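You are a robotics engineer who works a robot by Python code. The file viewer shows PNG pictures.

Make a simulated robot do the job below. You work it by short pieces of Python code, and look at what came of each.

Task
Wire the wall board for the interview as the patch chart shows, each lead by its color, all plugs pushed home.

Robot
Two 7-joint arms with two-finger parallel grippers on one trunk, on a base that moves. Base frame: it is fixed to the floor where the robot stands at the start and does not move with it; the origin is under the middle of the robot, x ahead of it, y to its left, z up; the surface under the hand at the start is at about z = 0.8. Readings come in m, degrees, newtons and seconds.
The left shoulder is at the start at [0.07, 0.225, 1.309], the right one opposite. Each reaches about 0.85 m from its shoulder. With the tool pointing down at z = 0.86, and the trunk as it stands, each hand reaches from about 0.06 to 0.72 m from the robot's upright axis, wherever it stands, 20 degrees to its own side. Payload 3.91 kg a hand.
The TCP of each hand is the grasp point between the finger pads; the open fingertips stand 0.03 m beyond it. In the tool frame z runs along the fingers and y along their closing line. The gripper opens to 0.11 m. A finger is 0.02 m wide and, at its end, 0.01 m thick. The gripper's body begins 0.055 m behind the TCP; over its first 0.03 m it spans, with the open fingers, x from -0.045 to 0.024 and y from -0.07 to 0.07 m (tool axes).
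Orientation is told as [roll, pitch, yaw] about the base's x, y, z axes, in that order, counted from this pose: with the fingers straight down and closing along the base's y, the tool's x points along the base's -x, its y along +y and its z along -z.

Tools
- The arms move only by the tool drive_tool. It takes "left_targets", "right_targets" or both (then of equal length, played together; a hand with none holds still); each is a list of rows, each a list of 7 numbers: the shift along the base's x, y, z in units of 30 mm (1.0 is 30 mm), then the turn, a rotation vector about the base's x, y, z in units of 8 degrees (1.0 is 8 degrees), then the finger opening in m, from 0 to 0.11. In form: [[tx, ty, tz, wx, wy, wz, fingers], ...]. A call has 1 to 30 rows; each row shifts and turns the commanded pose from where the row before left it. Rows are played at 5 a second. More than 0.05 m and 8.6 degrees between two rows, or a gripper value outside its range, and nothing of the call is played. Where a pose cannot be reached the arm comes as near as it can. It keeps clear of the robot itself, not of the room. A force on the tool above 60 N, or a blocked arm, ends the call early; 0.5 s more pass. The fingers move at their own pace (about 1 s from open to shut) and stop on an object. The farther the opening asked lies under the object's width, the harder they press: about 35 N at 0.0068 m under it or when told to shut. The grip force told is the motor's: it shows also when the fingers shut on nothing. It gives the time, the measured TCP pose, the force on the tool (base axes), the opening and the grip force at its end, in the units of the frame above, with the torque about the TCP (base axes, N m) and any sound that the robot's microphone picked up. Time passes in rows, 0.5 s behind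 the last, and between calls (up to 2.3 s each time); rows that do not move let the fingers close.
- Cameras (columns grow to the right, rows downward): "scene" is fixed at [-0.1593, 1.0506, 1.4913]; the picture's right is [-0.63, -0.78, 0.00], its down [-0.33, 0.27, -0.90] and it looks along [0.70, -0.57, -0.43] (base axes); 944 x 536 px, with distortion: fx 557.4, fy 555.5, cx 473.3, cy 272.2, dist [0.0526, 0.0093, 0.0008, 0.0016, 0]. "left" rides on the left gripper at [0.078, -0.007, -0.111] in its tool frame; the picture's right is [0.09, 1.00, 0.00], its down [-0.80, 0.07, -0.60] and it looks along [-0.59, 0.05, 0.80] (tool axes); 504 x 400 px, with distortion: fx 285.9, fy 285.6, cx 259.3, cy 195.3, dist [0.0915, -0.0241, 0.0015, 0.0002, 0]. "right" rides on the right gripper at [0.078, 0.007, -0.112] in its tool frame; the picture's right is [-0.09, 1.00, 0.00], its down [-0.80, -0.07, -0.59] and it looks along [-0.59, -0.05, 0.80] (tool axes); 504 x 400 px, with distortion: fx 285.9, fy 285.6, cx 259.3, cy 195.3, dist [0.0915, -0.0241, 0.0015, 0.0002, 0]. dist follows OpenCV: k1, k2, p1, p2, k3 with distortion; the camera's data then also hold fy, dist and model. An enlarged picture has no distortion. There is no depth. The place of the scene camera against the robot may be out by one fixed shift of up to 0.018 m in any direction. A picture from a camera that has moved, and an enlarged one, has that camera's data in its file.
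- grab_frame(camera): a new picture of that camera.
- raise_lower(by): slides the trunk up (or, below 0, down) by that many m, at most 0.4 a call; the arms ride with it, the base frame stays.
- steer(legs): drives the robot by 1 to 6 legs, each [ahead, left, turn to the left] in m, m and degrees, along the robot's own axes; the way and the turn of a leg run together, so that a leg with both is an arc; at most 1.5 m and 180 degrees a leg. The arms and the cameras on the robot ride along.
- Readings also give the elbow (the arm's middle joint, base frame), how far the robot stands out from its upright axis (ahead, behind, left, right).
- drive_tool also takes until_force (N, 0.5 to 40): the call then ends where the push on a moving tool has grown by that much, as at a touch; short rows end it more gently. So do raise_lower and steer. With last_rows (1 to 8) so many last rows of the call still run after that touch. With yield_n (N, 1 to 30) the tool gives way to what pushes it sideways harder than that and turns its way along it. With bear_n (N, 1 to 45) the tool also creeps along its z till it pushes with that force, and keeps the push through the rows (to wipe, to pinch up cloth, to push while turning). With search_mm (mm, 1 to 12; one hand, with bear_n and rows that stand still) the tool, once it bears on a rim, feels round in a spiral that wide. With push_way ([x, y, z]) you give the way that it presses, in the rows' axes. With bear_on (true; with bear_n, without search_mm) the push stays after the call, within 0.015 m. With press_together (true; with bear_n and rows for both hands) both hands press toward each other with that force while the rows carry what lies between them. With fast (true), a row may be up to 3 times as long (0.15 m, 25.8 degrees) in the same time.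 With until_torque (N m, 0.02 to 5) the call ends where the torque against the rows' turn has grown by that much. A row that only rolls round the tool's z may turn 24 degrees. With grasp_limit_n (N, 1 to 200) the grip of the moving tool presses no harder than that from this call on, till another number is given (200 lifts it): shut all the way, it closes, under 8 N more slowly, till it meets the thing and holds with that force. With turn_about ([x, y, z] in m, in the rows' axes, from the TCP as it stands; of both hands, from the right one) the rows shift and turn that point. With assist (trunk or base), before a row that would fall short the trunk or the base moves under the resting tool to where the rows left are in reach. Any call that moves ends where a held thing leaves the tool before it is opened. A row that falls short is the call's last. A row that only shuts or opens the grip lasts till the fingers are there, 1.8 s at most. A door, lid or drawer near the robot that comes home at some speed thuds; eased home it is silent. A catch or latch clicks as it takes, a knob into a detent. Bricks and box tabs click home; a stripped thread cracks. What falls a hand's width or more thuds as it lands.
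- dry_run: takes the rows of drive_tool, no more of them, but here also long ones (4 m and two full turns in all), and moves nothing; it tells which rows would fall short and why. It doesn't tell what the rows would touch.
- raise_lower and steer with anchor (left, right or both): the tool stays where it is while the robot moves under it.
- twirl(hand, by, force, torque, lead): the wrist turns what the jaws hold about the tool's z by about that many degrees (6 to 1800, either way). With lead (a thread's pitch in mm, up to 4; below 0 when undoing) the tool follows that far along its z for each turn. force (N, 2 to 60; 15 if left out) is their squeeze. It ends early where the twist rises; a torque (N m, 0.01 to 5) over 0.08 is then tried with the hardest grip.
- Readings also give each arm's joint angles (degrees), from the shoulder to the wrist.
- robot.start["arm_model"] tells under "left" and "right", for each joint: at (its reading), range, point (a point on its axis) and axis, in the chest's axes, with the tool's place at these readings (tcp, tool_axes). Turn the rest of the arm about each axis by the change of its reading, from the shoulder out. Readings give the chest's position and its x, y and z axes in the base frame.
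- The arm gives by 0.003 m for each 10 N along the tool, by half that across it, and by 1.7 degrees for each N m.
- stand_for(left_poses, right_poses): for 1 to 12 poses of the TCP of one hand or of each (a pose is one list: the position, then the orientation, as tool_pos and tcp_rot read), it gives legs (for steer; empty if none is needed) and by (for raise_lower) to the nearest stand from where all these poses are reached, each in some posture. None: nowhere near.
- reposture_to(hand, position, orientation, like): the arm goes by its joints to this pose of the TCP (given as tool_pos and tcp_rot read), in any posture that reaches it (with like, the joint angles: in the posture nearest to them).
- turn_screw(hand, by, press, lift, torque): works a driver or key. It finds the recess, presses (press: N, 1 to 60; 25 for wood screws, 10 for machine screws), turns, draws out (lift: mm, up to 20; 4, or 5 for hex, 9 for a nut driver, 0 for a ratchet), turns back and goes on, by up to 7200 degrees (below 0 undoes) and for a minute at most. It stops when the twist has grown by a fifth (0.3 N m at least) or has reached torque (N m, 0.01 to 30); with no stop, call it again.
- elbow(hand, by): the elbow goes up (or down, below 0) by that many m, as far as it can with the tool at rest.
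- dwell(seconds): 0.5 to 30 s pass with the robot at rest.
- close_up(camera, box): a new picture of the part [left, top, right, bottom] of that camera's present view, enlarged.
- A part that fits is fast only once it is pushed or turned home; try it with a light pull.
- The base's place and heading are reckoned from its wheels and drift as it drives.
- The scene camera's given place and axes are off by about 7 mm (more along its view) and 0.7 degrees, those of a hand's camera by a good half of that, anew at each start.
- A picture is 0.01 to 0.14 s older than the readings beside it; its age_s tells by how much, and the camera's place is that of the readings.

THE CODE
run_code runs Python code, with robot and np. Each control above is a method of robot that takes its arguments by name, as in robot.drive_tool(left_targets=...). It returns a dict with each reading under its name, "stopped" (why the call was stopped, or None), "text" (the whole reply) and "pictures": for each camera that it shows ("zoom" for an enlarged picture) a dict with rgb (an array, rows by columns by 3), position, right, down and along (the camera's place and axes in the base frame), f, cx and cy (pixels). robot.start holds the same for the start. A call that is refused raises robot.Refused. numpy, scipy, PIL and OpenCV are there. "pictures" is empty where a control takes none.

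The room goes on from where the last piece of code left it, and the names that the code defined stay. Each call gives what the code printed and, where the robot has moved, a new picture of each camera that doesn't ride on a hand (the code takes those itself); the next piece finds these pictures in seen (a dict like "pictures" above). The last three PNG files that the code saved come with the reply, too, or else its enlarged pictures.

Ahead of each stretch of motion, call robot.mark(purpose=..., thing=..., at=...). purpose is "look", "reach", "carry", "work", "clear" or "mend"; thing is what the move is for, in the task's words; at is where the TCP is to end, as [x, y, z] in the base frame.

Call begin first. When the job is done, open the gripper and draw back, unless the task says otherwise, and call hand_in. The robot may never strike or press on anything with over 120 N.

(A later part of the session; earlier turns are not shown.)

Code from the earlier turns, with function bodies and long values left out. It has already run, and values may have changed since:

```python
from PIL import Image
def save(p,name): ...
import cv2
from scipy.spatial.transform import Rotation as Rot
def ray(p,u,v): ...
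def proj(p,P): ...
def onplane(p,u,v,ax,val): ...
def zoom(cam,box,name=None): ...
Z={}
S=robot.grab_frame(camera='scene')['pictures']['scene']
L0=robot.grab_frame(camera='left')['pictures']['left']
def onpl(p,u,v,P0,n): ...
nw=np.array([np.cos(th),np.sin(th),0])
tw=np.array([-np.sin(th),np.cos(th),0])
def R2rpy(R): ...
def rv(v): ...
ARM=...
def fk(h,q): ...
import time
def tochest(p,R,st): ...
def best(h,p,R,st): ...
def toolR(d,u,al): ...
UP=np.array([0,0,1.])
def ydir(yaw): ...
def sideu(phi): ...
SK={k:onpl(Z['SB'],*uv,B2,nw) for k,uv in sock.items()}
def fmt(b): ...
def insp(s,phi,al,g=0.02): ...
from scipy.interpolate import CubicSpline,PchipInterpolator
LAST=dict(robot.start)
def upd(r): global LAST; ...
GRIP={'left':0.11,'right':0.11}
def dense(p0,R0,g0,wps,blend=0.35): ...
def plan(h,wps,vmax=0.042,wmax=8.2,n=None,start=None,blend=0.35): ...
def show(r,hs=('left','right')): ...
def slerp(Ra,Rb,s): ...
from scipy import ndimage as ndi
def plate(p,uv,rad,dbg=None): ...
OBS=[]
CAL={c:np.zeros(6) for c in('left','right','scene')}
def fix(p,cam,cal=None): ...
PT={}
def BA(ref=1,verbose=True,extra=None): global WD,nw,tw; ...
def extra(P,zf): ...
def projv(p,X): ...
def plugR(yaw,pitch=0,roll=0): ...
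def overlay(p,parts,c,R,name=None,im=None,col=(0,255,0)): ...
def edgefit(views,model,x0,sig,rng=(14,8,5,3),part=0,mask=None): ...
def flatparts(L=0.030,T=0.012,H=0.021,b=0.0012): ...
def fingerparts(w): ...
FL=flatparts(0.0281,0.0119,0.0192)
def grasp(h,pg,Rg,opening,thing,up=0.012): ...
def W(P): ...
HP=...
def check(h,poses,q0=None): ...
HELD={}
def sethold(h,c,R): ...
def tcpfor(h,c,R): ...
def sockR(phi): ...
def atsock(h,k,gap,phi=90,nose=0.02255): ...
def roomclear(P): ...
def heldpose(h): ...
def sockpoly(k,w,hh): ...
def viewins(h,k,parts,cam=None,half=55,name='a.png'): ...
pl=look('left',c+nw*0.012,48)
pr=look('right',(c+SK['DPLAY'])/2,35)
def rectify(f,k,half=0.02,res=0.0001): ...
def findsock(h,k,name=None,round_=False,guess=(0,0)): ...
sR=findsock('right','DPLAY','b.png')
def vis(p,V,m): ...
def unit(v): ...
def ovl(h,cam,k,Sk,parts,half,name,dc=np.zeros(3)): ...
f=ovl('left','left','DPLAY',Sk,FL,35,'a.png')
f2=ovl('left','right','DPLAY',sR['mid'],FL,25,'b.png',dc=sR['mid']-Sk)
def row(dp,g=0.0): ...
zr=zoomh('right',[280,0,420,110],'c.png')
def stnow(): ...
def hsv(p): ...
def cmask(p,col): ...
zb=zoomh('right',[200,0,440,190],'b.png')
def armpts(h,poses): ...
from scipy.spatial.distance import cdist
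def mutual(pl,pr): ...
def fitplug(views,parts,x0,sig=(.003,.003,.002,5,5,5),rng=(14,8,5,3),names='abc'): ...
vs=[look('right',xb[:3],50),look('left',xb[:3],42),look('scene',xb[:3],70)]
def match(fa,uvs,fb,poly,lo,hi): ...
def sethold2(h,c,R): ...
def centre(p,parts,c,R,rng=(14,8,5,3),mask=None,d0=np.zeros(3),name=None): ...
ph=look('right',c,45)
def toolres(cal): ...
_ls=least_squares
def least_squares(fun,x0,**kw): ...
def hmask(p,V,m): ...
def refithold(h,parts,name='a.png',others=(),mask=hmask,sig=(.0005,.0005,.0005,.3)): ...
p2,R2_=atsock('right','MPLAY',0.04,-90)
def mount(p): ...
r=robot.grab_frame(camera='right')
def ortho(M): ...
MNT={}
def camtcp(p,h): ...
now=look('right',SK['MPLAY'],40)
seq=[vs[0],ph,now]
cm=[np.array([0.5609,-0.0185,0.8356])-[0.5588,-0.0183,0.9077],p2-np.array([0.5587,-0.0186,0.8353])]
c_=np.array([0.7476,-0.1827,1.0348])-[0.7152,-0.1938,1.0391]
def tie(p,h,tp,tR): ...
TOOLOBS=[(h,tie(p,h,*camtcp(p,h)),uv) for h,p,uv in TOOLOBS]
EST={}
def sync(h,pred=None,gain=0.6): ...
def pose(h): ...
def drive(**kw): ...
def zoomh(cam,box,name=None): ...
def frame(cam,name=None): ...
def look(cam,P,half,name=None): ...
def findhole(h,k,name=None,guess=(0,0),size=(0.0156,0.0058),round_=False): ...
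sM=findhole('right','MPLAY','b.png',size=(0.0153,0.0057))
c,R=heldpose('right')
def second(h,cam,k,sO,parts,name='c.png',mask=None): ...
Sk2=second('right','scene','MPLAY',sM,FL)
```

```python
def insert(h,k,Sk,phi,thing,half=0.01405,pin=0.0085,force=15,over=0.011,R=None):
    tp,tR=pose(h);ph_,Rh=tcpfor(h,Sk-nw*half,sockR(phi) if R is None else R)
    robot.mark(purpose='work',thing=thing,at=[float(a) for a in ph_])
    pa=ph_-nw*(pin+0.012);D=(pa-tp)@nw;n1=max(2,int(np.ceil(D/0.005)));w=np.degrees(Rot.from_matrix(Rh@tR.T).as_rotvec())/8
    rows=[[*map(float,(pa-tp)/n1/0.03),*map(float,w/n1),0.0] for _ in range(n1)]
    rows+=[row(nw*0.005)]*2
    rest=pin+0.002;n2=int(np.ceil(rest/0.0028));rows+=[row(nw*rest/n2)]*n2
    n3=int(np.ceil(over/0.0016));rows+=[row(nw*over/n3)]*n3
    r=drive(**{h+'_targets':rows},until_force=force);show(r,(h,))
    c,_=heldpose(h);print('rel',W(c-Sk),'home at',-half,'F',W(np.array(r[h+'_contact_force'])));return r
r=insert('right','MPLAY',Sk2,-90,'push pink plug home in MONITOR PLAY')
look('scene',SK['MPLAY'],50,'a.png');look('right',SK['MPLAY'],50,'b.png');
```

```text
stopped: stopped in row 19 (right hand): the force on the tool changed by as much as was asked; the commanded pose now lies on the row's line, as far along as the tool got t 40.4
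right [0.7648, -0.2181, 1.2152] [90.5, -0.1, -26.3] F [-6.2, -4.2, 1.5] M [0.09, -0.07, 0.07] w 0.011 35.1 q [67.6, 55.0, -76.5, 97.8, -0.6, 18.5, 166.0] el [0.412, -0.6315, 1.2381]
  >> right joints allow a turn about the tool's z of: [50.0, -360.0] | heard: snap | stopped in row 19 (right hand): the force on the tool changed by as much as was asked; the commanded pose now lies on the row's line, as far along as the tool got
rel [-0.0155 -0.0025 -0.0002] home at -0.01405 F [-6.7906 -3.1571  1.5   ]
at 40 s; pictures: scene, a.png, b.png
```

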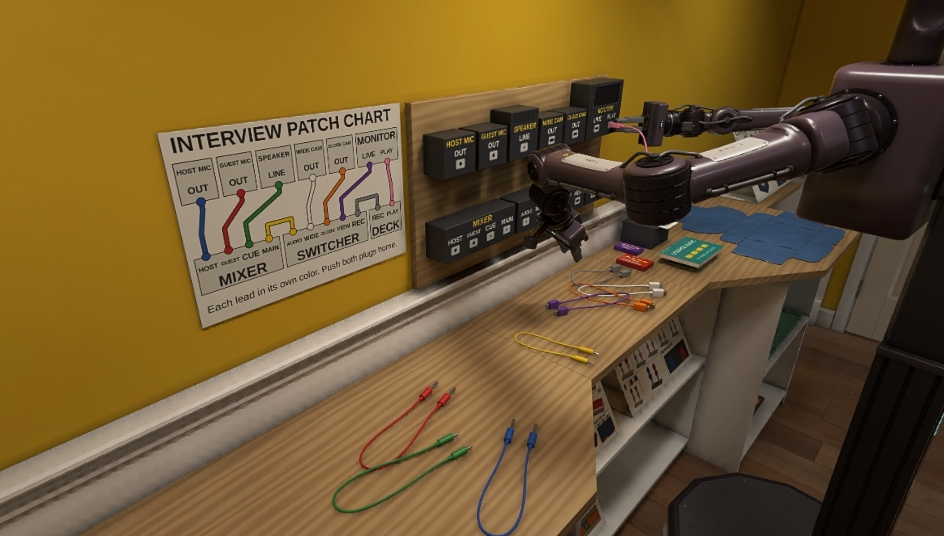

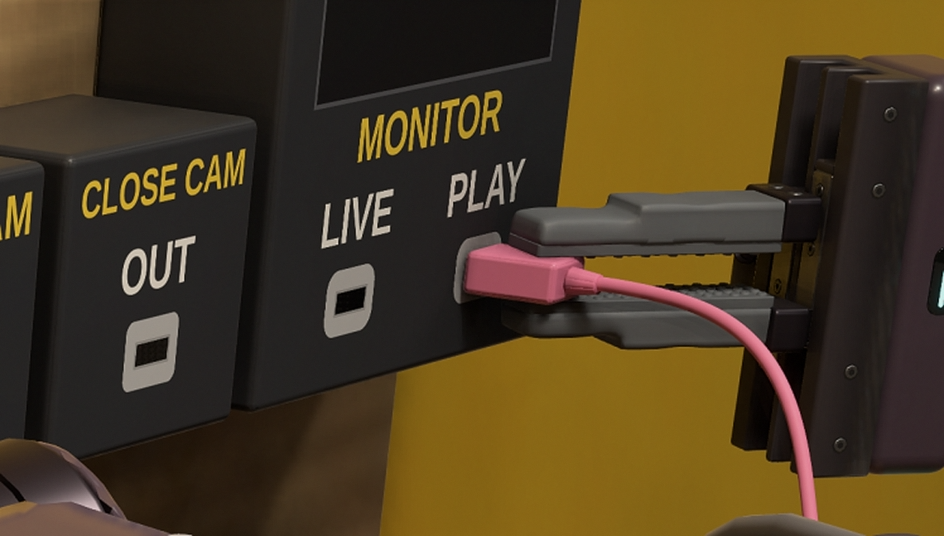

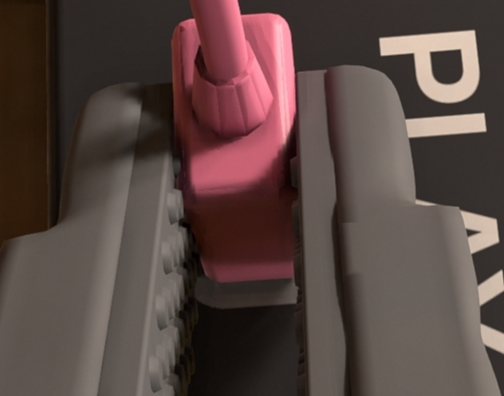

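```python
SS=frame('scene');fS=fix(SS,'scene')
for z in(0.2,0.25,0.3,0.35):
    print(z,[np.round(np.linalg.norm(onplane(fS,*uv,2,z)[:2]-[0.1385,-0.1873]),3) for uv in[(668,507),(697,478),(750,473),(805,487),(668,530)]])
zg=look('scene',(PT['grA']+PT['grB'])/2,60,'a.png');zl=look('left',(PT['grA']+PT['grB'])/2,50,'b.png')
def pick(c,yw,al=35,roll=0,depth=0.026):
    d=ydir(yw);u=rv(d*np.radians(roll))@UP
    R=toolR(d,u,al);return np.array(c)-depth*R[:,2],R
jobs=[('L grB','left',*pick(PT['grB'],-98,35,12)),('L grA','left',*pick(PT['grA'],-98,35,5)),('R grB','right',*pick(PT['grB'],-98,43,12)),('R grA','right',*pick(PT['grA'],-98,43,5)),('R DREC','right',*insp(SK['DREC'],-90,43)),('L SREC','left',*insp(SK['SREC'],90,35)),
('L pur','left',*pick(PT['purB'],80,35,-8)),('R pur','right',*pick(PT['purA'],80,43)),('R LIVE','right',*insp(SK['LIVE'],-90,43))]
print([j[0] for j in jobs])
for st in [stnow(),(0.14,-0.1,4,1.28),(0.14,-0.05,0,1.28),(0.13,0.0,0,1.28),(0.14,-0.1,-12,1.28),(0.14,-0.05,-12,1.28),(0.13,0.0,-12,1.28),(0.13,0.03,-20,1.28),(0.13,0.03,-10,1.22),(0.14,-0.05,-5,1.22)]:
    print(np.round(st,2),[ (lambda b: None if b is None else int(b[0]))(best(h,p,R,st)) for n,h,p,R in jobs])
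```

```text
0.2 [np.float64(0.269), np.float64(0.297), np.float64(0.324), np.float64(0.345), np.float64(0.25)]
0.25 [np.float64(0.261), np.float64(0.26), np.float64(0.266), np.float64(0.282), np.float64(0.257)]
0.3 [np.float64(0.263), np.float64(0.23), np.float64(0.211), np.float64(0.22), np.float64(0.273)]
0.35 [np.float64(0.274), np.float64(0.212), np.float64(0.159), np.float64(0.157), np.float64(0.295)]
['L grB', 'L grA', 'R grB', 'R grA', 'R DREC', 'L SREC', 'L pur', 'R pur', 'R LIVE']
[ 0.14 -0.19  3.9   1.31] [26, 31, None, None, 42, 51, 31, 5, 35]
[ 0.14 -0.1   4.    1.28] [13, 19, 12, 8, 47, 43, 19, 30, 31]
[ 0.14 -0.05  0.    1.28] [11, 17, 14, 12, 42, 42, 16, 33, 29]
[0.13 0.   0.   1.28] [None, 2, 20, 14, 39, 37, 16, 40, 27]
[  0.14  -0.1  -12.     1.28] [44, 40, None, None, 37, 38, 15, 2, 32]
[  0.14  -0.05 -12.     1.28] [37, 39, None, None, 40, 39, 12, 14, 30]
[  0.13   0.   -12.     1.28] [25, 29, None, 4, 38, 43, 11, 21, 28]
[  0.13   0.03 -20.     1.28] [35, 38, None, None, 36, 39, 8, 11, 28]
[  0.13   0.03 -10.     1.22] [20, 24, 16, 8, 33, 40, 3, 33, 23]
[ 0.14 -0.05 -5.    1.22] [29, 32, 12, 5, 37, 38, 6, 29, 25]
at 40 s; pictures: a.png, b.png
```

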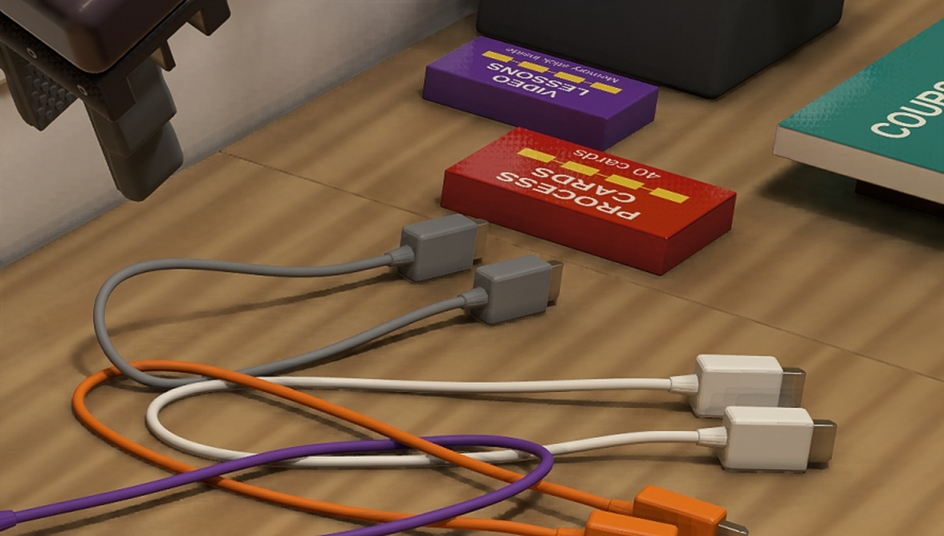

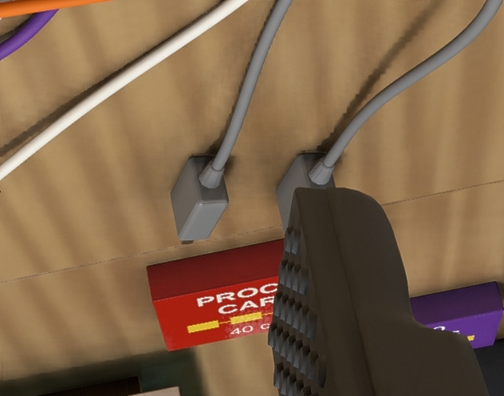

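```python
xgA=fitplug([zg,zl],FL,np.r_[PT['grA'],-101,0,0],sig=(.002,.002,.0005,4,.5,.5),rng=(8,5,3),names='ab')
xgB=fitplug([zg],FL,np.r_[PT['grB'],-101,0,0],sig=(.0005,.0005,.0005,4,.5,.5),rng=(8,5,3),names='c')
jobs=[('L grB','left',*pick(xgB[:3],xgB[3]+3,35,12)),('R grA','right',*pick(xgA[:3],xgA[3]+3,38,0)),('R DREC','right',*insp(SK['DREC'],-90,38)),('L SREC','left',*insp(SK['SREC'],90,35)),
('L pur','left',*pick(PT['purB'],80,33,-8)),('R pur','right',*pick(PT['purA'],80,40)),('R VIEW','right',*insp(SK['VIEW'],-90,40)),('L or','left',*pick(PT['orA'],-165,30)),('L wh','left',*pick(PT['whA'],-130,33))]
print([j[0] for j in jobs])
for st in [(0.17,-0.1,4,1.31),(0.17,-0.07,4,1.31),(0.17,-0.07,0,1.31),(0.17,-0.1,8,1.31),(0.17,-0.13,8,1.31),(0.17,-0.04,-4,1.31),(0.17,-0.07,0,1.26),(0.17,-0.1,4,1.26)]:
    print(np.round(st,2),[ (lambda b: None if b is None else int(b[0]))(best(h,p,R,st)) for n,h,p,R in jobs],fmt(best(*jobs[1][1:],st)))
```

```text
fit [   0.6918   -0.2028    0.8094 -100.7278    0.0365    0.0464] 0.42 49
fit [  0.7306  -0.2096   0.8103 -98.8742   0.0712   0.0223] 0.48 24
['L grB', 'R grA', 'R DREC', 'L SREC', 'L pur', 'R pur', 'R VIEW', 'L or', 'L wh']
[ 0.17 -0.1   4.    1.31] [19, 9, 47, 47, 21, 29, 43, 15, 25]   9 [53, -11, -42, 15, -68, -91, -162]
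[ 0.17 -0.07  4.    1.31] [12, 8, 46, 44, 20, 34, 46, 15, 20]   8 [35, 3, -54, 52, 25, -106, 115]
[ 0.17 -0.07  0.    1.31] [21, 11, 44, 46, 19, 29, 42, 16, 27]  11 [38, -4, -57, 44, 28, -104, 111]
[ 0.17 -0.1   8.    1.31] [10, 6, 50, 43, 23, 35, 47, 14, 19]   6 [35, 3, -55, 52, 30, -108, 114]
[ 0.17 -0.13  8.    1.31] [16, 12, 51, 46, 24, 29, 43, 14, 24]  12 [53, -10, -38, 14, -69, -94, -159]
[ 0.17 -0.04 -4.    1.31] [23, 13, 41, 44, 17, 28, 42, 17, 27]  13 [39, -5, -57, 43, 26, -101, 110]
[ 0.17 -0.07  0.    1.26] [27, 2, 40, 39, 12, 32, 42, 17, 29]   2 [39, 2, -57, 57, 23, -113, 115]
[ 0.17 -0.1   4.    1.26] [25, 0, 44, 42, 14, 32, 42, 16, 28]   0 [38, 3, -56, 58, 23, -115, 117]
at 40 s; pictures: a.png, b.png, c.png
```

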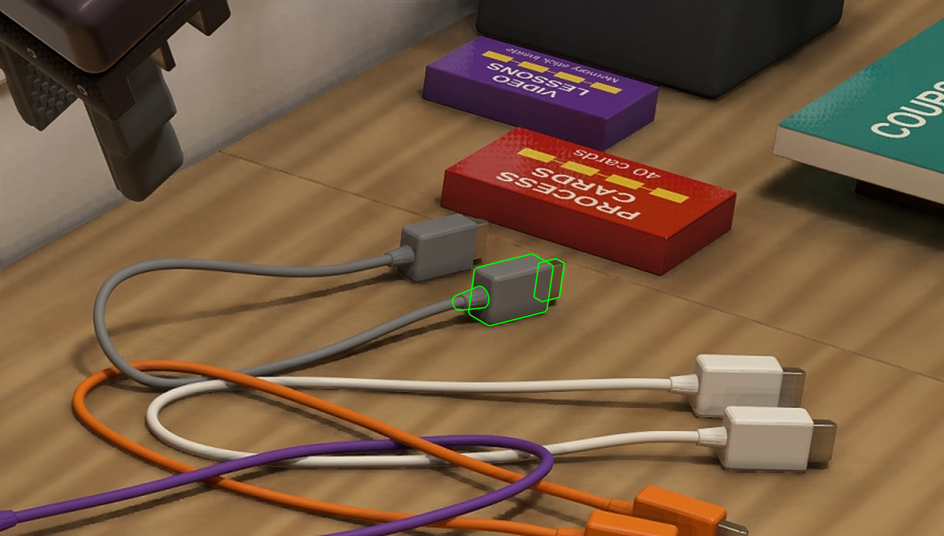

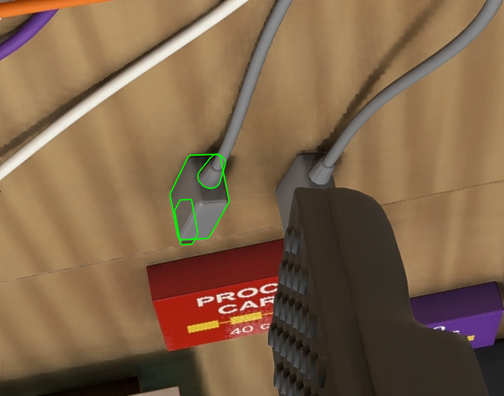

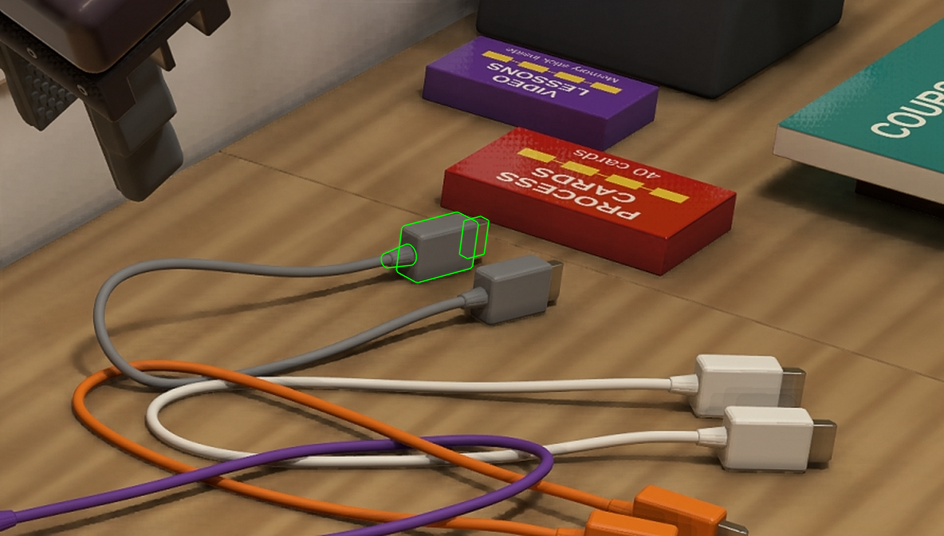

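```python
def emu(st):
    x,y,h=LAST['robot x, y, heading'];Rz=rv([0,0,np.radians(h-st[2])])
    return lambda p,R:(Rz@(p-np.array([st[0],st[1],0]))+[x,y,0],Rz@R)
ST2=(0.165,-0.05,-3);E=emu(ST2)
pgR,RgR=pick(xgA[:3],xgA[3]+4,37,4);preR=pgR-RgR[:,2]*0.05+[0,0,0.005]
tp,tR=pose('right');mid=(np.array([0.61,-0.33,1.13]),slerp(tR,RgR,0.35))
GRIP['right']=0.032
w1=[(tp-nw*0.022-tw*0.05,tR,0.032),(*mid,0.032)]
w2=[(np.array([0.58,-0.17,1.0]),slerp(tR,RgR,0.75),0.032),(preR+[-0.04,0.01,0.01],RgR,0.032),(preR,RgR,0.032),(pgR,RgR,0.032)]
r1,_=plan('right',w1);r1b,_=plan('right',[(*E(*mid),0.032)],start=mid);r2,_=plan('right',[(*E(p,R),g) for p,R,g in w2],start=E(*mid))
def merge(rows,k=2):
    out=[]
    for i in range(0,len(rows),k):
        ch=np.array(rows[i:i+k]);R=np.eye(3)
        for r_ in ch:R=rv(np.radians(r_[3:6]*8))@R
        out.append([*map(float,ch[:,:3].sum(0)),*map(float,np.degrees(Rot.from_matrix(R).as_rotvec())/8),float(ch[-1,6])])
    return out
allr=r1+r1b+r2;print(len(r1),len(r1b),len(r2));print(robot.dry_run(right_targets=merge(allr))['text'])
GRIP['right']=0
```

```text
9 4 14
right hand would fall short: row 8, 9, 10, 11, 12, 13, 14 (row 8: joint 5, 7 at its end (1 is at the shoulder); short by 0.038 m and 10.0 degrees; another posture of the arm reaches the last pose; with assist the robot looks for a place from which the rows are in reach)
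at 40 s; pictures: scene
```

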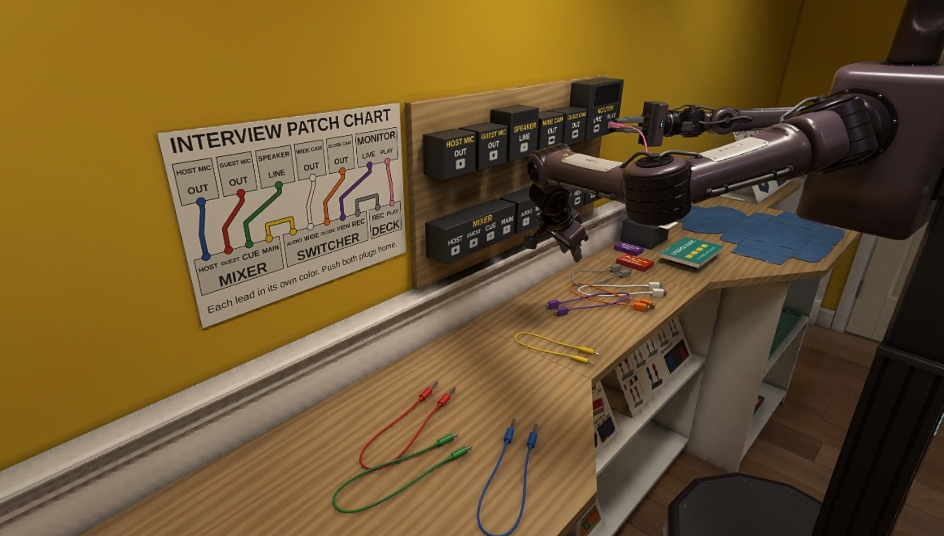

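```python
def step_ik(h,p,R,q,iters=4):
    A=ARM[h];lo,hi=A['lim'].T
    for it in range(iters):
        pp,RR,P,Wx=fk(h,q);Re=R@RR.T
        w=0.5*np.array([Re[2,1]-Re[1,2],Re[0,2]-Re[2,0],Re[1,0]-Re[0,1]]);e=np.r_[p-pp,0.2*w]
        if np.abs(e).max()<2e-4:break
        J=np.vstack([np.cross(Wx,pp-P).T,0.2*Wx.T]);free=np.ones(7)
        for _ in range(3):
            Jf=J*free;dq=Jf.T@np.linalg.solve(Jf@Jf.T+2e-5*np.eye(6),e)
            bad=((q<=lo+1e-6)&(dq<0))|((q>=hi-1e-6)&(dq>0))
            if not bad.any():break
            free[bad]=0
        n=np.abs(dq).max()
        if n>0.25:dq*=0.25/n
        q=np.clip(q+dq,lo,hi)
    pp,RR,P,Wx=fk(h,q)
    return q,np.linalg.norm(p-pp)+0.2*np.linalg.norm(R-RR)/1.414,P
def sim(h,poses,q=None,st=None):
    st=st or stnow();q=np.radians(LAST[h+'_joint angles']) if q is None else q;Q=[];err=0
    for p,R in poses:
        q,e,_=step_ik(h,*tochest(p,R,st),q);Q.append(q);err=max(err,e)
    Q=np.array(Q);lo,hi=ARM[h]['lim'].T
    return Q,err,np.degrees(np.minimum(Q-lo,hi-Q).min(1))
def mkposes(h,start,wps): return plan(h,wps,start=start)[1]
rng_=np.random.default_rng(0);res_=[];t0=time.time();s2=(*ST2,1.309)
while time.time()-t0<60:
    m=(np.array([0.62,-0.33,1.08])+rng_.normal(0,[0.03,0.05,0.06]),rv(rng_.normal(0,0.25,3))@slerp(tR,RgR,rng_.uniform(0,0.4)))
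    v=(np.array([0.58,-0.2,0.98])+rng_.normal(0,[0.04,0.05,0.04]),rv(rng_.normal(0,0.3,3))@slerp(tR,RgR,rng_.uniform(0.3,0.8)))
    P1=mkposes('right',(tp,tR),[(tp-nw*0.022-tw*0.05,tR,0),(*m,0)]);Q1,e1,m1=sim('right',P1)
    q=Q1[-1]
    for s in(0.33,0.66,1):q,eb,_=step_ik('right',*tochest(*m,tuple(np.array(stnow())*(1-s)+np.array(s2)*s)),q,6)
    P2=mkposes('right',m,[(*v,0),(preR+[-0.04,0.01,0.01],RgR,0),(preR,RgR,0),(pgR,RgR,0)]);Q2,e2,m2=sim('right',P2,q,s2)
    res_.append((max(e1,e2,eb),min(m1[3:].min(),m2.min()),len(P1)+len(P2),m,v,np.degrees(Q2[-1]).round()))
res_.sort(key=lambda a:(a[0]>0.002,-a[1]+0.3*a[2] if a[0]<0.002 else a[0]));print(len(res_))
for a in res_[:6]:print(round(a[0],4),round(a[1],1),a[2],a[3][0],a[4][0],a[5])
```

```text
492
0.0002 2.5 25 [ 0.6515 -0.339   1.1154] [ 0.5827 -0.2249  0.9341] [  37.   -0.  -52.   51.   -4. -101.  138.]
0.0002 2.3 25 [ 0.6268 -0.2896  0.9574] [ 0.5493 -0.1997  0.8681] [  37.   -0.  -51.   51.   -8. -101.  141.]
0.0003 2.1 25 [ 0.6189 -0.2478  1.0884] [ 0.5986 -0.1365  0.9901] [  37.   -0.  -52.   51.   -4. -101.  138.]
0.0002 2.1 25 [ 0.6238 -0.3366  1.1184] [ 0.6179 -0.2352  0.9294] [  37.   -1.  -57.   50.   16. -101.  122.]
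0.0003 2.6 27 [ 0.6337 -0.248   1.1119] [ 0.5875 -0.1933  0.9145] [  37.   -0.  -52.   51.   -1. -101.  136.]
0.0002 1.8 25 [ 0.6396 -0.355   1.0939] [ 0.6226 -0.2171  0.9973] [  38.   -1.  -48.   49.  -20. -101.  151.]
at 40 s; pictures: none, as the robot has not moved
```

```python
def handclear(poses):
    out={}
    for i,(p,R) in enumerate(poses):
        for k,v in roomclear(HP@R.T+p).items():
            if v<out.get(k,(9,0))[0]:out[k]=(round(float(v),3),i)
    return out
for a in res_[:8]:
    m,v=a[3],a[4];GRIP['right']=0.032
    r1,P1=plan('right',[(tp-nw*0.022-tw*0.05,tR,0.032),(*m,0.032)]);r1b,_=plan('right',[(*E(*m),0.032)],start=m)
    w2=[(*v,0.032),(preR+[-0.04,0.01,0.01],RgR,0.032),(preR,RgR,0.032),(pgR,RgR,0.032)]
    r2,_=plan('right',[(*E(p,R),g) for p,R,g in w2],start=E(*m));P2=mkposes('right',m,w2);GRIP['right']=0
    al=r1+merge(r1b)+r2
    print(m[0],R2rpy(m[1]).round(),v[0],len(al),handclear(P1[2:]+P2),robot.dry_run(right_targets=al if len(al)<=30 else merge(al))['text'][:150])
```

```text
[ 0.6515 -0.339   1.1154] [ 68.  -7. -38.] [ 0.5827 -0.2249  0.9341] 27 {'counter': (0.038, 22), 'boxes': (0.028, 20), 'rail': (0.035, 20), 'wall': (0.065, 20)} every row is in reach
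[ 0.6268 -0.2896  0.9574] [ 62. -20. -67.] [ 0.5493 -0.1997  0.8681] 27 {'counter': (0.038, 22), 'boxes': (0.028, 20), 'rail': (0.035, 20), 'wall': (0.065, 20)} every row is in reach
[ 0.6189 -0.2478  1.0884] [ 56. -18. -32.] [ 0.5986 -0.1365  0.9901] 27 {'counter': (0.038, 22), 'boxes': (0.028, 20), 'rail': (0.035, 20), 'wall': (0.065, 20)} every row is in reach
[ 0.6238 -0.3366  1.1184] [ 73.  -2. -42.] [ 0.6179 -0.2352  0.9294] 27 {'counter': (0.038, 22), 'boxes': (0.028, 20), 'rail': (0.035, 20), 'wall': (0.065, 20)} every row is in reach
[ 0.6337 -0.248   1.1119] [ 72.   3. -57.] [ 0.5875 -0.1933  0.9145] 29 {'counter': (0.038, 24), 'boxes': (0.028, 22), 'rail': (0.035, 22), 'wall': (0.065, 22)} every row is in reach
[ 0.6396 -0.355   1.0939] [ 65.  -6. -39.] [ 0.6226 -0.2171  0.9973] 27 {'counter': (0.038, 22), 'boxes': (0.028, 20), 'rail': (0.035, 20), 'wall': (0.065, 20)} every row is in reach
[ 0.5535 -0.295   0.9854] [ 73.   6. -68.] [ 0.6252 -0.1864  0.9871] 29 {'counter': (0.038, 24), 'boxes': (0.028, 22), 'rail': (0.035, 22), 'wall': (0.065, 22)} every row is in reach
[ 0.6397 -0.2452  1.019 ] [ 81.  -4. -39.] [ 0.6154 -0.1292  0.9608] 29 {'counter': (0.038, 24), 'boxes': (0.028, 22), 'rail': (0.035, 22), 'wall': (0.065, 22)} every row is in reach
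at 40 s; pictures: scene
```

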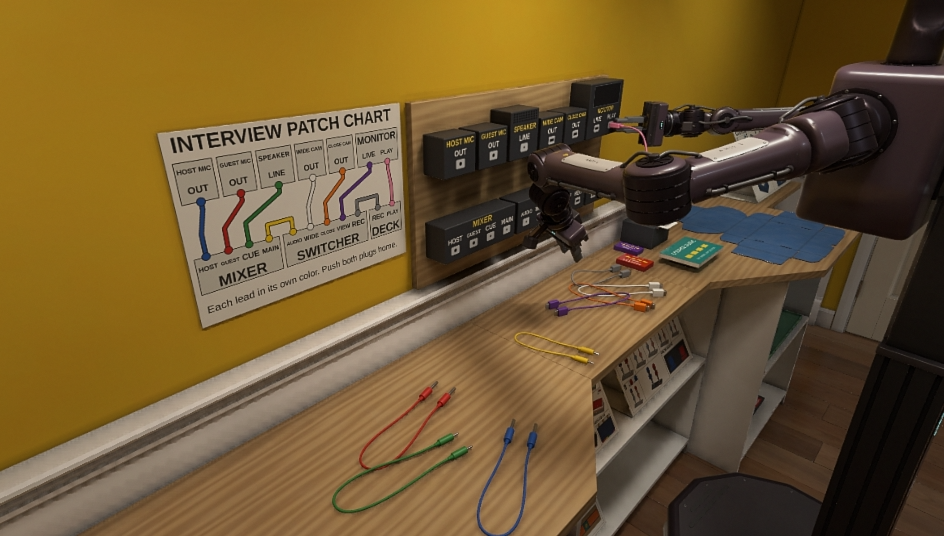

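```python
def release(h,phi,wps,opening=0.032,back=0.003,out=(0.022,0.05),n=None):
    tp,tR=pose(h);u=sideu(phi);tp=tp-nw*back;g=GRIP[h];GRIP[h]=opening
    rows,poses=plan(h,[(tp-nw*out[0]+u*out[1],tR,opening)]+wps,start=(tp,tR),n=n);GRIP[h]=g
    return [row(-nw*back,0.0),row([0,0,0],opening)]+rows,[(tp,tR)]*2+poses
m,v=res_[3][3],res_[3][4]
rows,_=release('right',-90,[(*m,0.032)])
robot.mark(purpose='clear',thing='pink lead',at=[float(a) for a in m[0]])
r=drive(right_targets=rows);show(r,('right',))
def legto(st):
    x,y,h=LAST['robot x, y, heading'];dh=st[2]-h;d=rv([0,0,-np.radians(h+dh/2)])@[st[0]-x,st[1]-y,0];return [float(d[0]),float(d[1]),float(dh)]
look('scene',(SK['MPLAY']+SK['DPLAY'])/2-[0,0,0.05],110,'a.png')
robot.mark(purpose='reach',thing='gray lead',at=[float(a) for a in pgR])
r=upd(robot.steer(legs=[legto(ST2)],anchor='both'));show(r);print(r['robot x, y, heading']);sync('left');sync('right')
frame('right','b.png');frame('left','c.png');
```

```text
stopped: None t 43.7
right [0.6259, -0.3327, 1.1171] [73.3, -1.5, -42.7] F [-0.4, -0.6, 0.1] M [-0.04, -0.01, -0.01] w 0.0318 0.1 q [52.6, 90.1, -80.2, 131.7, 4.1, -0.8, 160.0] el [0.2589, -0.7062, 1.3006]
  >> right joints allow a turn about the tool's z of: [10.0, -330.0]
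stopped: None t 47.1
left [0.6307, 0.1193, 0.9918] [14.3, -33.9, -100.5] F [0.0, 0.2, -0.3] M [-0.02, 0.01, -0.01] w 0.0318 0.1 q [51.2, 70.1, -63.5, 111.2, -55.3, 6.8, 32.1] el [0.3576, 0.4428, 1.2412]
right [0.6253, -0.332, 1.1171] [73.1, -1.7, -42.9] F [0.4, 0.1, 0.5] M [0.0, -0.01, -0.05] w 0.0318 0.1 q [52.1, 98.1, -78.6, 122.2, 2.3, 22.6, 160.2] el [0.1904, -0.5753, 1.3252]
[0.1664, -0.0535, -2.9]
at 47 s; pictures: scene, a.png, b.png, c.png
```

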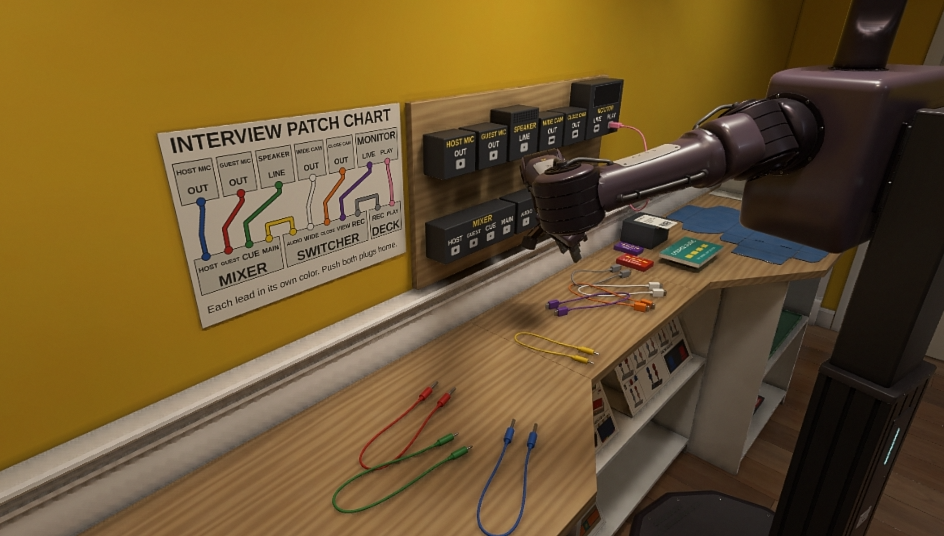

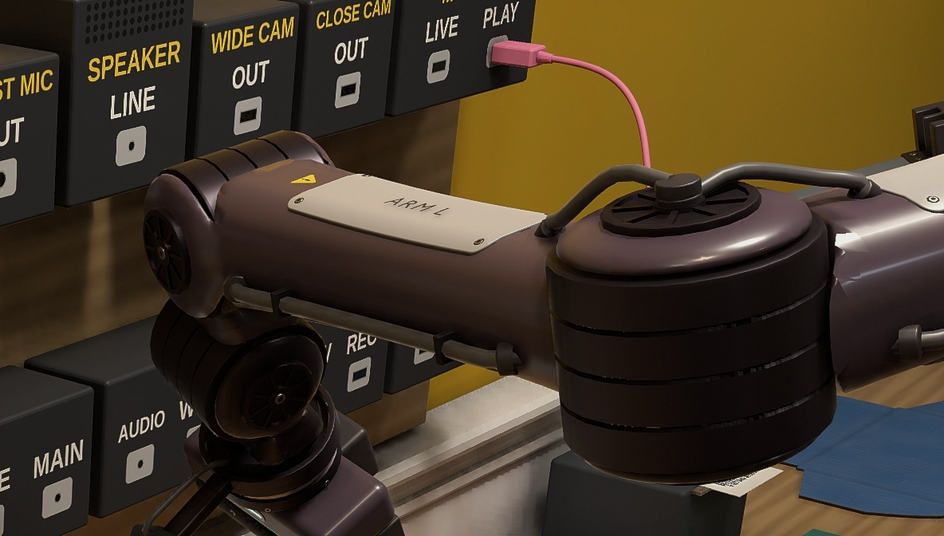

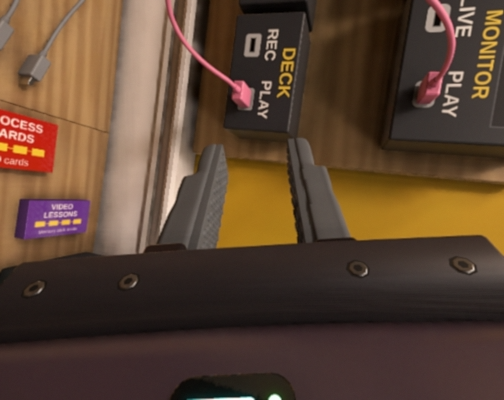

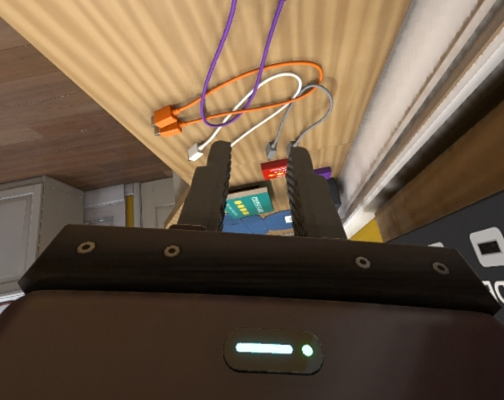

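```python
def shiftworld(dx,dy,da,about):
    global nw,tw,WD
    Rz=rv([0,0,da]);T=lambda P:Rz@(P-about)+about+[dx,dy,0]
    for D in(SK,PT):
        for k in D:D[k]=T(D[k])
    nw,tw=Rz@nw,Rz@tw;WD=SK['HOST']@nw
    f=fix(S,'scene');M0=ortho(np.c_[S['right'],S['down'],S['along']]);M=Rz@np.c_[f['right'],f['down'],f['along']]
    CAL['scene']=np.r_[M0.T@(T(f['position'])-S['position']),Rot.from_matrix(M0.T@M).as_rotvec()]
def regis(obs,apply=True,sig=(0.004,0.004,0.005)):
    x,y,_=LAST['robot x, y, heading'];about=np.array([x,y,0])
    def res(v):
        r=[]
        for f,P,uv in obs:
            X=rv([0,0,v[2]])@(P-about)+about+[v[0],v[1],0];o,d=ray(f,*uv);e=(X-o)-d*((X-o)@d);r+=list(e/0.001)
        return np.r_[r,v/np.array(sig)]
    s=_ls(res,np.zeros(3),x_scale=0.001);print('drift',s.x,'res mm',np.linalg.norm(s.fun[:-3].reshape(-1,3),axis=1).round(1))
    if apply:shiftworld(*s.x,about)
def sockobs(cam,k,half=38):
    p=look(cam,SK[k],half);f=fix(p,cam);uv=proj(f,SK[k])
    rad=max(np.abs(proj(f,SK[k]+tw*0.013*a+UP*0.01*b)-uv).max() for a in(-1,1) for b in(-1,1))*1.35+8
    c,cnt=plate(p,uv,rad);Q=np.array([onpl(f,*x,SK[k],nw) for x in cnt]);m=cv2.moments((np.c_[Q@tw,Q[:,2]]*1000-[SK[k]@tw*1000,SK[k][2]*1000]).astype('float32'));C=SK[k]+(tw*m['m10']+UP*m['m01'])/m['m00']/1000
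    print(k,cam,W(C-SK[k])*1e3,np.ptp(Q@tw).round(4),np.ptp(Q[:,2]).round(4));return f,SK[k].copy(),proj(f,C)
PT['grA'],PT['grB']=xgA[:3].copy(),xgB[:3].copy()
obs=[sockobs('right','DREC')]
for cam,k,yw,nm in[('right','grA',xgA[3],'a.png'),('left','grA',xgA[3],'b.png')]:
    p=look(cam,PT[k],40);uv,cc=centre(p,FL,PT[k],plugR(yw),name=nm);print(cam,k,cc-PT[k]);obs.append((fix(p,cam),PT[k].copy(),uv))
regis(obs)
fS=fix(frame('scene'),'scene');z=zoomh('scene',[580,100,700,230],'c.png')
for uv in[(628,127),(645,145),(651,180),(647,200),(638,209),(630,203)]:print(uv,W(onpl(fS,*uv,SK['DPLAY']+tw*0.005,tw)))
```

```text
DREC right [ 0.     -0.9946  0.7549] 0.0253 0.0183
right grA [ 0.0001  0.0005 -0.0001]
left grA [-0.0001 -0.0002  0.0016]
drift [ 0.0003  0.0001 -0.0009] res mm [0.7 0.9 1.3]
(628, 127) [ 0.7036 -0.3174  1.2136]
(645, 145) [ 0.6501 -0.3174  1.175 ]
(651, 180) [ 0.6195 -0.3174  1.0886]
(647, 200) [ 0.6218 -0.3174  1.0337]
(638, 209) [ 0.6429 -0.3174  1.0038]
(630, 203) [ 0.668  -0.3174  1.0151]
at 47 s; pictures: a.png, b.png, c.png
```

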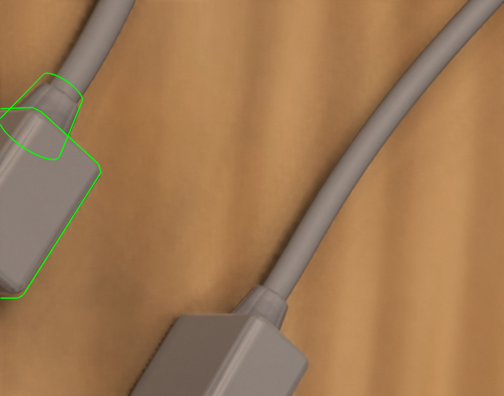

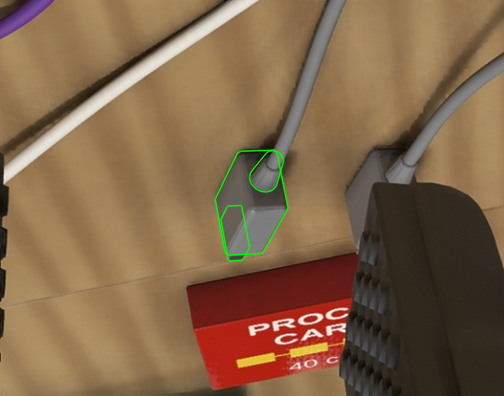

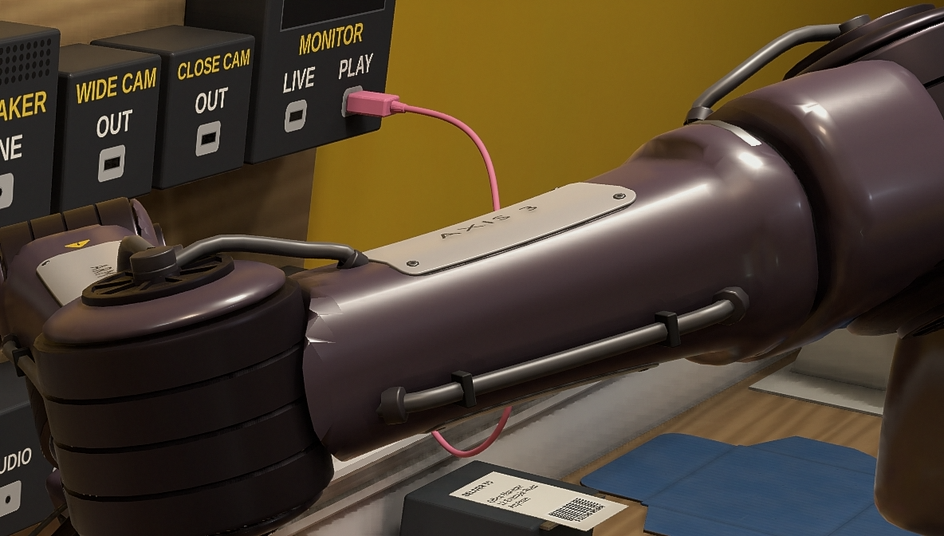

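```python
fR=fix(frame('right'),'right');fz=fix(z,'scene')
zz=zoomh('right',[140,0,280,111],'a.png');zz2=zoomh('right',[380,0,504,111],'b.png')
mk=cmask(fR,'pink')|cmask(fR,'red')
def undist(f,uvs):
    return [ray(f,*uv) for uv in uvs]
poly=np.array([(380,104),(420,111),(455,120),(480,145),(492,175),(498,208),(505,300),(508,408),(497,437),(475,452),(455,452),(433,433),(425,415)],float)
pl_=np.vstack([np.linspace(a,b,30) for a,b in zip(poly[:-1],poly[1:])])
for uv in [(225,77),(200,57),(180,33),(171,5),(445,75),(452,45),(445,18),(435,3)]:
    o,d=ray(fR,*uv);X=o+d*np.linspace(0.1,0.35,500)[:,None];D=cdist(projv(fz,X),pl_).min(1)
    js=[j for j in range(1,499) if D[j]<3 and D[j]<=D[j-1] and D[j]<=D[j+1]];print(uv,[W(X[j]) for j in js[:3]])
print(W(fR['position']))
```

```text
(225, 77) [array([ 0.6373, -0.3463,  1.0608])]
(200, 57) [array([ 0.6289, -0.3361,  1.0434]), array([ 0.6719, -0.3151,  1.0181])]
(180, 33) [array([ 0.6223, -0.323 ,  1.0296]), array([ 0.6528, -0.3054,  1.0086])]
(171, 5) [array([ 0.6175, -0.307 ,  1.0235]), array([ 0.6376, -0.2932,  1.0087])]
(445, 75) []
(452, 45) [array([ 0.6751, -0.3077,  1.2122]), array([ 0.6773, -0.3066,  1.2127]), array([ 0.6786, -0.3059,  1.213 ])]
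(445, 18) [array([ 0.6543, -0.3013,  1.2007])]
(435, 3) [array([ 0.6461, -0.2967,  1.1921])]
[ 0.4406 -0.4282  1.1546]
at 47 s; pictures: a.png, b.png
```

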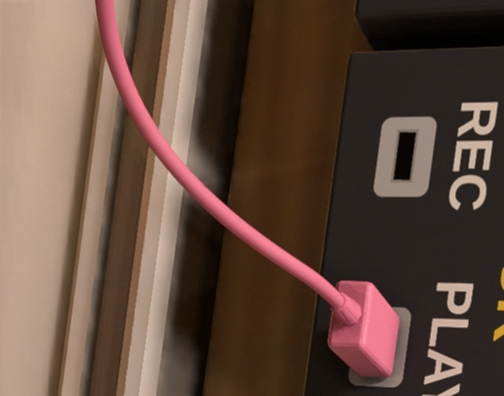

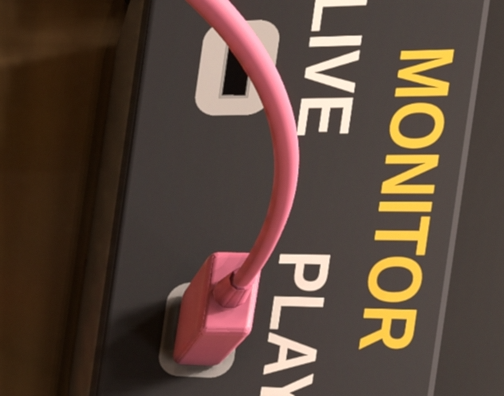

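```python
ZC=0.8012
class Rod:
    """lead clamped at plug 1; units: weight per metre of cable = 1"""
    def __init__(s,L,Lg,mp,gj=0.7,mu=0.6,N=18,flat=True):
        s.N,s.l,s.EI,s.GJ,s.mp,s.mu=N,L/N,Lg**3,gj*Lg**3,mp,mu;s.flat=flat
        if flat:s.C=np.array([[0.025+a*0.014,b*0.006,c*0.0096] for a in(-1,1) for b in(-1,1) for c in(-1,1)]+[[0.0475,0,0.007],[0.0475,0,-0.007]]);s.Cr=np.r_[np.zeros(8),.002,.002]
        else:s.C=np.array([[0.012,0,0],[0.038,0,0],[0.055,0,0]]);s.Cr=np.array([.0065,.0065,.002])
        s.rad=np.r_[np.full(N,0.002),s.Cr];s.body=np.r_[np.arange(N),np.full(len(s.C),N)]
    def base(s,c,R): s.R0=R@np.diag([-1,-1,1.]);s.p0=c-R[:,0]*0.025
    def geom(s,Rs):
        J=np.vstack([s.p0,s.p0+np.cumsum(Rs[:-1,:,0]*s.l,0)]);return J,np.vstack([J[1:],J[-1]+s.C@Rs[-1].T])
    def plug(s): J,_=s.geom(s.Rs);return J[-1]+s.Rs[-1][:,0]*0.025,s.Rs[-1]
    def init(s,poly,R2):
        poly=np.array(poly);d=np.r_[0,np.cumsum(np.linalg.norm(np.diff(poly,axis=0),axis=1))];cs=CubicSpline(d,poly);P=cs(np.linspace(0,d[-1],s.N+1));T=np.diff(P,axis=0);Rs=[]
        for t in T:t=unit(t);y=unit(np.cross(UP,t));Rs.append(np.c_[t,y,np.cross(t,y)])
        s.Rs=np.array(Rs+[R2]);s.X0=s.geom(s.Rs)[1];s.Nf=np.r_[np.full(s.N,s.l),np.full(len(s.C),s.mp/len(s.C))]
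    def en(s,Rs,tgt,grad=False):
        N=s.N;J,X=s.geom(Rs);Rp=np.concatenate([s.R0[None],Rs[:-1]]);k=Rot.from_matrix(np.einsum('nji,njk->nik',Rp,Rs)).as_rotvec()
        K=np.array([s.GJ,s.EI,s.EI])/s.l*np.r_[2,np.ones(N-1),2][:,None];E=0.5*(K*k*k).sum()
        cm=np.vstack([(J[1:]+J[:-1])/2,J[-1]+Rs[-1][:,0]*0.026]);w=np.r_[np.full(N,s.l),s.mp];E+=w@cm[:,2]
        kc=1500;pen=np.maximum(0,ZC+s.rad-X[:,2]);E+=0.5*kc*(pen**2).sum()
        D=(X-s.X0)[:,:2];nd=np.sqrt((D**2).sum(1)+1e-4**2);E+=s.mu*(s.Nf*nd).sum()
        if tgt is not None:
            TP=np.array([[0,0,0],[.05,0,0],[.025,.03,0],[.025,0,.03]]);Y=J[-1]+TP@Rs[-1].T;eY=Y-(tgt[0]+(TP-[.025,0,0])@tgt[1].T);E+=0.5*500*(eY**2).sum()
        if not grad:return E
        n=N+1;Rm=np.array([ortho(a+b) for a,b in zip(Rp,Rs)]);g=np.einsum('nij,nj->ni',Rm,K*k).ravel();H=np.zeros((3*n,3*n))
        for j in range(n):H[3*j:3*j+3,3*j:3*j+3]=Rm[j]@np.diag(K[j])@Rm[j].T
        def jac(P,b):
            r=P[:,None,:]-J[None];m=(np.arange(n)[None]<=b[:,None]);o=np.zeros((len(P),3,n,3))
            o[:,0,:,1]=r[...,2];o[:,0,:,2]=-r[...,1];o[:,1,:,0]=-r[...,2];o[:,1,:,2]=r[...,0];o[:,2,:,0]=r[...,1];o[:,2,:,1]=-r[...,0]
            return (o*m[:,None,:,None]).reshape(len(P),3,3*n)
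        g+=w@jac(cm,np.arange(n))[:,2];JX=jac(X,s.body);a=(ZC+s.rad-X[:,2])>-2e-4
        g-=kc*pen@JX[:,2];H+=kc*JX[a,2].T@JX[a,2];wf=s.mu*s.Nf/nd
        for ax in(0,1):g+=(wf*D[:,ax])@JX[:,ax];H+=JX[:,ax].T@(wf[:,None]*JX[:,ax])
        if tgt is not None:
            JY=jac(Y,np.full(4,N)).reshape(12,-1);g+=500*eY.ravel()@JY;H+=500*JY.T@JY
        return E,g,H,kc*pen
    def solve(s,tgt=None,iters=25):
        lam=1e-2
        for it in range(iters):
            E,g,H,Nf=s.en(s.Rs,tgt,True)
            if it%5==4:s.Nf=0.4*s.Nf+0.6*np.minimum(Nf,s.mp+0.2);E,g,H,Nf=s.en(s.Rs,tgt,True)
            for _ in range(8):
                d=-np.linalg.solve(H+lam*np.eye(len(g)),g).reshape(-1,3);Q=Rot.from_rotvec(d).as_matrix();A=np.eye(3);Rs=s.Rs.copy()
                for j in range(len(Rs)):A=A@Q[j];Rs[j]=A@Rs[j]
                if s.en(Rs,tgt)<E:s.Rs=Rs;lam=max(lam/4,1e-4);break
                lam*=5
            lam=min(lam,10)
        s.X0=s.geom(s.Rs)[1]
    def follow(s,path,iters=20):
        for c,R in path:
            J,_=s.geom(s.Rs);pe=J[-1];s.base(c,R);J,_=s.geom(s.Rs)
            # start guess: bend the chain so that the far end stays
            for _ in range(2):
                J,_x=s.geom(s.Rs);r=J[-1]-J[:-1];T=s.Rs[:-1,:,0];A=np.hstack([np.array([[0,t[2],-t[1]],[-t[2],0,t[0]],[t[1],-t[0],0]])*s.l for t in T])
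                d=(A.T@np.linalg.solve(A@A.T+2e-4*np.eye(3),pe-J[-1])).reshape(-1,3);s.Rs[:-1]=Rot.from_rotvec(d).as_matrix()@s.Rs[:-1]
            s.solve(None,iters)
def plugpath(pts_,step=0.012):
    P,Q,_=dense(*pts_[0],0,[(c,R,0) for c,R in pts_[1:]]);return [(P[i],Q[i].as_matrix()) for i in list(range(5,len(P),5))+[len(P)-1]]
def ypr(R): return Rot.from_matrix(R).as_euler('ZYX',degrees=True).round()
fR2=fix(Z['R2'],'right');pinkpoly=[onplane(fR2,*uv,2,0.809) for uv in[(169,142),(210,161),(260,173),(320,190),(350,212),(359,240),(345,266),(315,277),(270,268),(225,244),(180,211),(143,192)]]
Lp=np.linalg.norm(np.diff(pinkpoly,axis=0),axis=1).sum();print('L',Lp)
def simlead(poly,c1,y1,y2,wps,Lg,mp,gj=0.7,mu=0.6,flat=True,L=None,iters=20):
    L=L or np.linalg.norm(np.diff(poly,axis=0),axis=1).sum()*1.005;rd=Rod(L,Lg,mp,gj,mu,flat=flat);rd.base(c1,plugR(y1));rd.init(poly,plugR(y2));rd.solve(None,30);c0=rd.plug()
    rd.follow(plugpath([(c1,plugR(y1))]+wps),iters);return rd,c0
cA_=PT['pinkA body'];way=[(cA_+[0,0,0.08],plugR(-118.7)),(SK['DPLAY']-nw*0.1126,sockR(90)),(SK['DPLAY']-nw*0.014,sockR(90))]
for Lg,mp in[(0.1,0.6),(0.14,0.6),(0.14,1.5)]:
    t0=time.time();rd,c0=simlead(pinkpoly,cA_,-118.7,-121,way,Lg,mp);c,R=rd.plug();print(Lg,mp,'start',c0[0],ypr(c0[1]),'end',c,ypr(R),round(time.time()-t0,1))
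    print(rd.geom(rd.Rs)[0][::2].round(3).tolist())
```

```text
L 0.3858477002792509
0.1 0.6 start [0.5292 0.0745 0.8107] [-142.   -0.   -0.] end [0.5672 0.0466 0.8086] [119.   7. -89.] 6.6
[[0.755, -0.205, 1.035], [0.717, -0.201, 1.016], [0.694, -0.184, 0.984], [0.676, -0.163, 0.951], [0.662, -0.138, 0.92], [0.647, -0.11, 0.89], [0.632, -0.08, 0.863], [0.616, -0.047, 0.84], [0.599, -0.012, 0.822], [0.579, 0.025, 0.812]]
0.14 0.6 start [0.5364 0.0723 0.8107] [-162.   -1.   -1.] end [0.5904 0.0459 0.8107] [101.  16.  89.] 7.0
[[0.755, -0.205, 1.035], [0.714, -0.204, 1.023], [0.682, -0.191, 0.997], [0.659, -0.172, 0.967], [0.643, -0.148, 0.935], [0.63, -0.12, 0.904], [0.62, -0.089, 0.876], [0.611, -0.055, 0.852], [0.603, -0.017, 0.832], [0.595, 0.022, 0.818]]
0.14 1.5 start [0.5367 0.068  0.8105] [-150.   -0.   -1.] end [0.5441 0.0346 0.8102] [118.  15.  89.] 7.5
[[0.755, -0.205, 1.035], [0.715, -0.202, 1.022], [0.684, -0.186, 0.996], [0.662, -0.165, 0.966], [0.643, -0.14, 0.936], [0.626, -0.114, 0.906], [0.61, -0.085, 0.878], [0.593, -0.055, 0.853], [0.575, -0.022, 0.832], [0.555, 0.013, 0.817]]
at 47 s; pictures: none, as the robot has not moved
```

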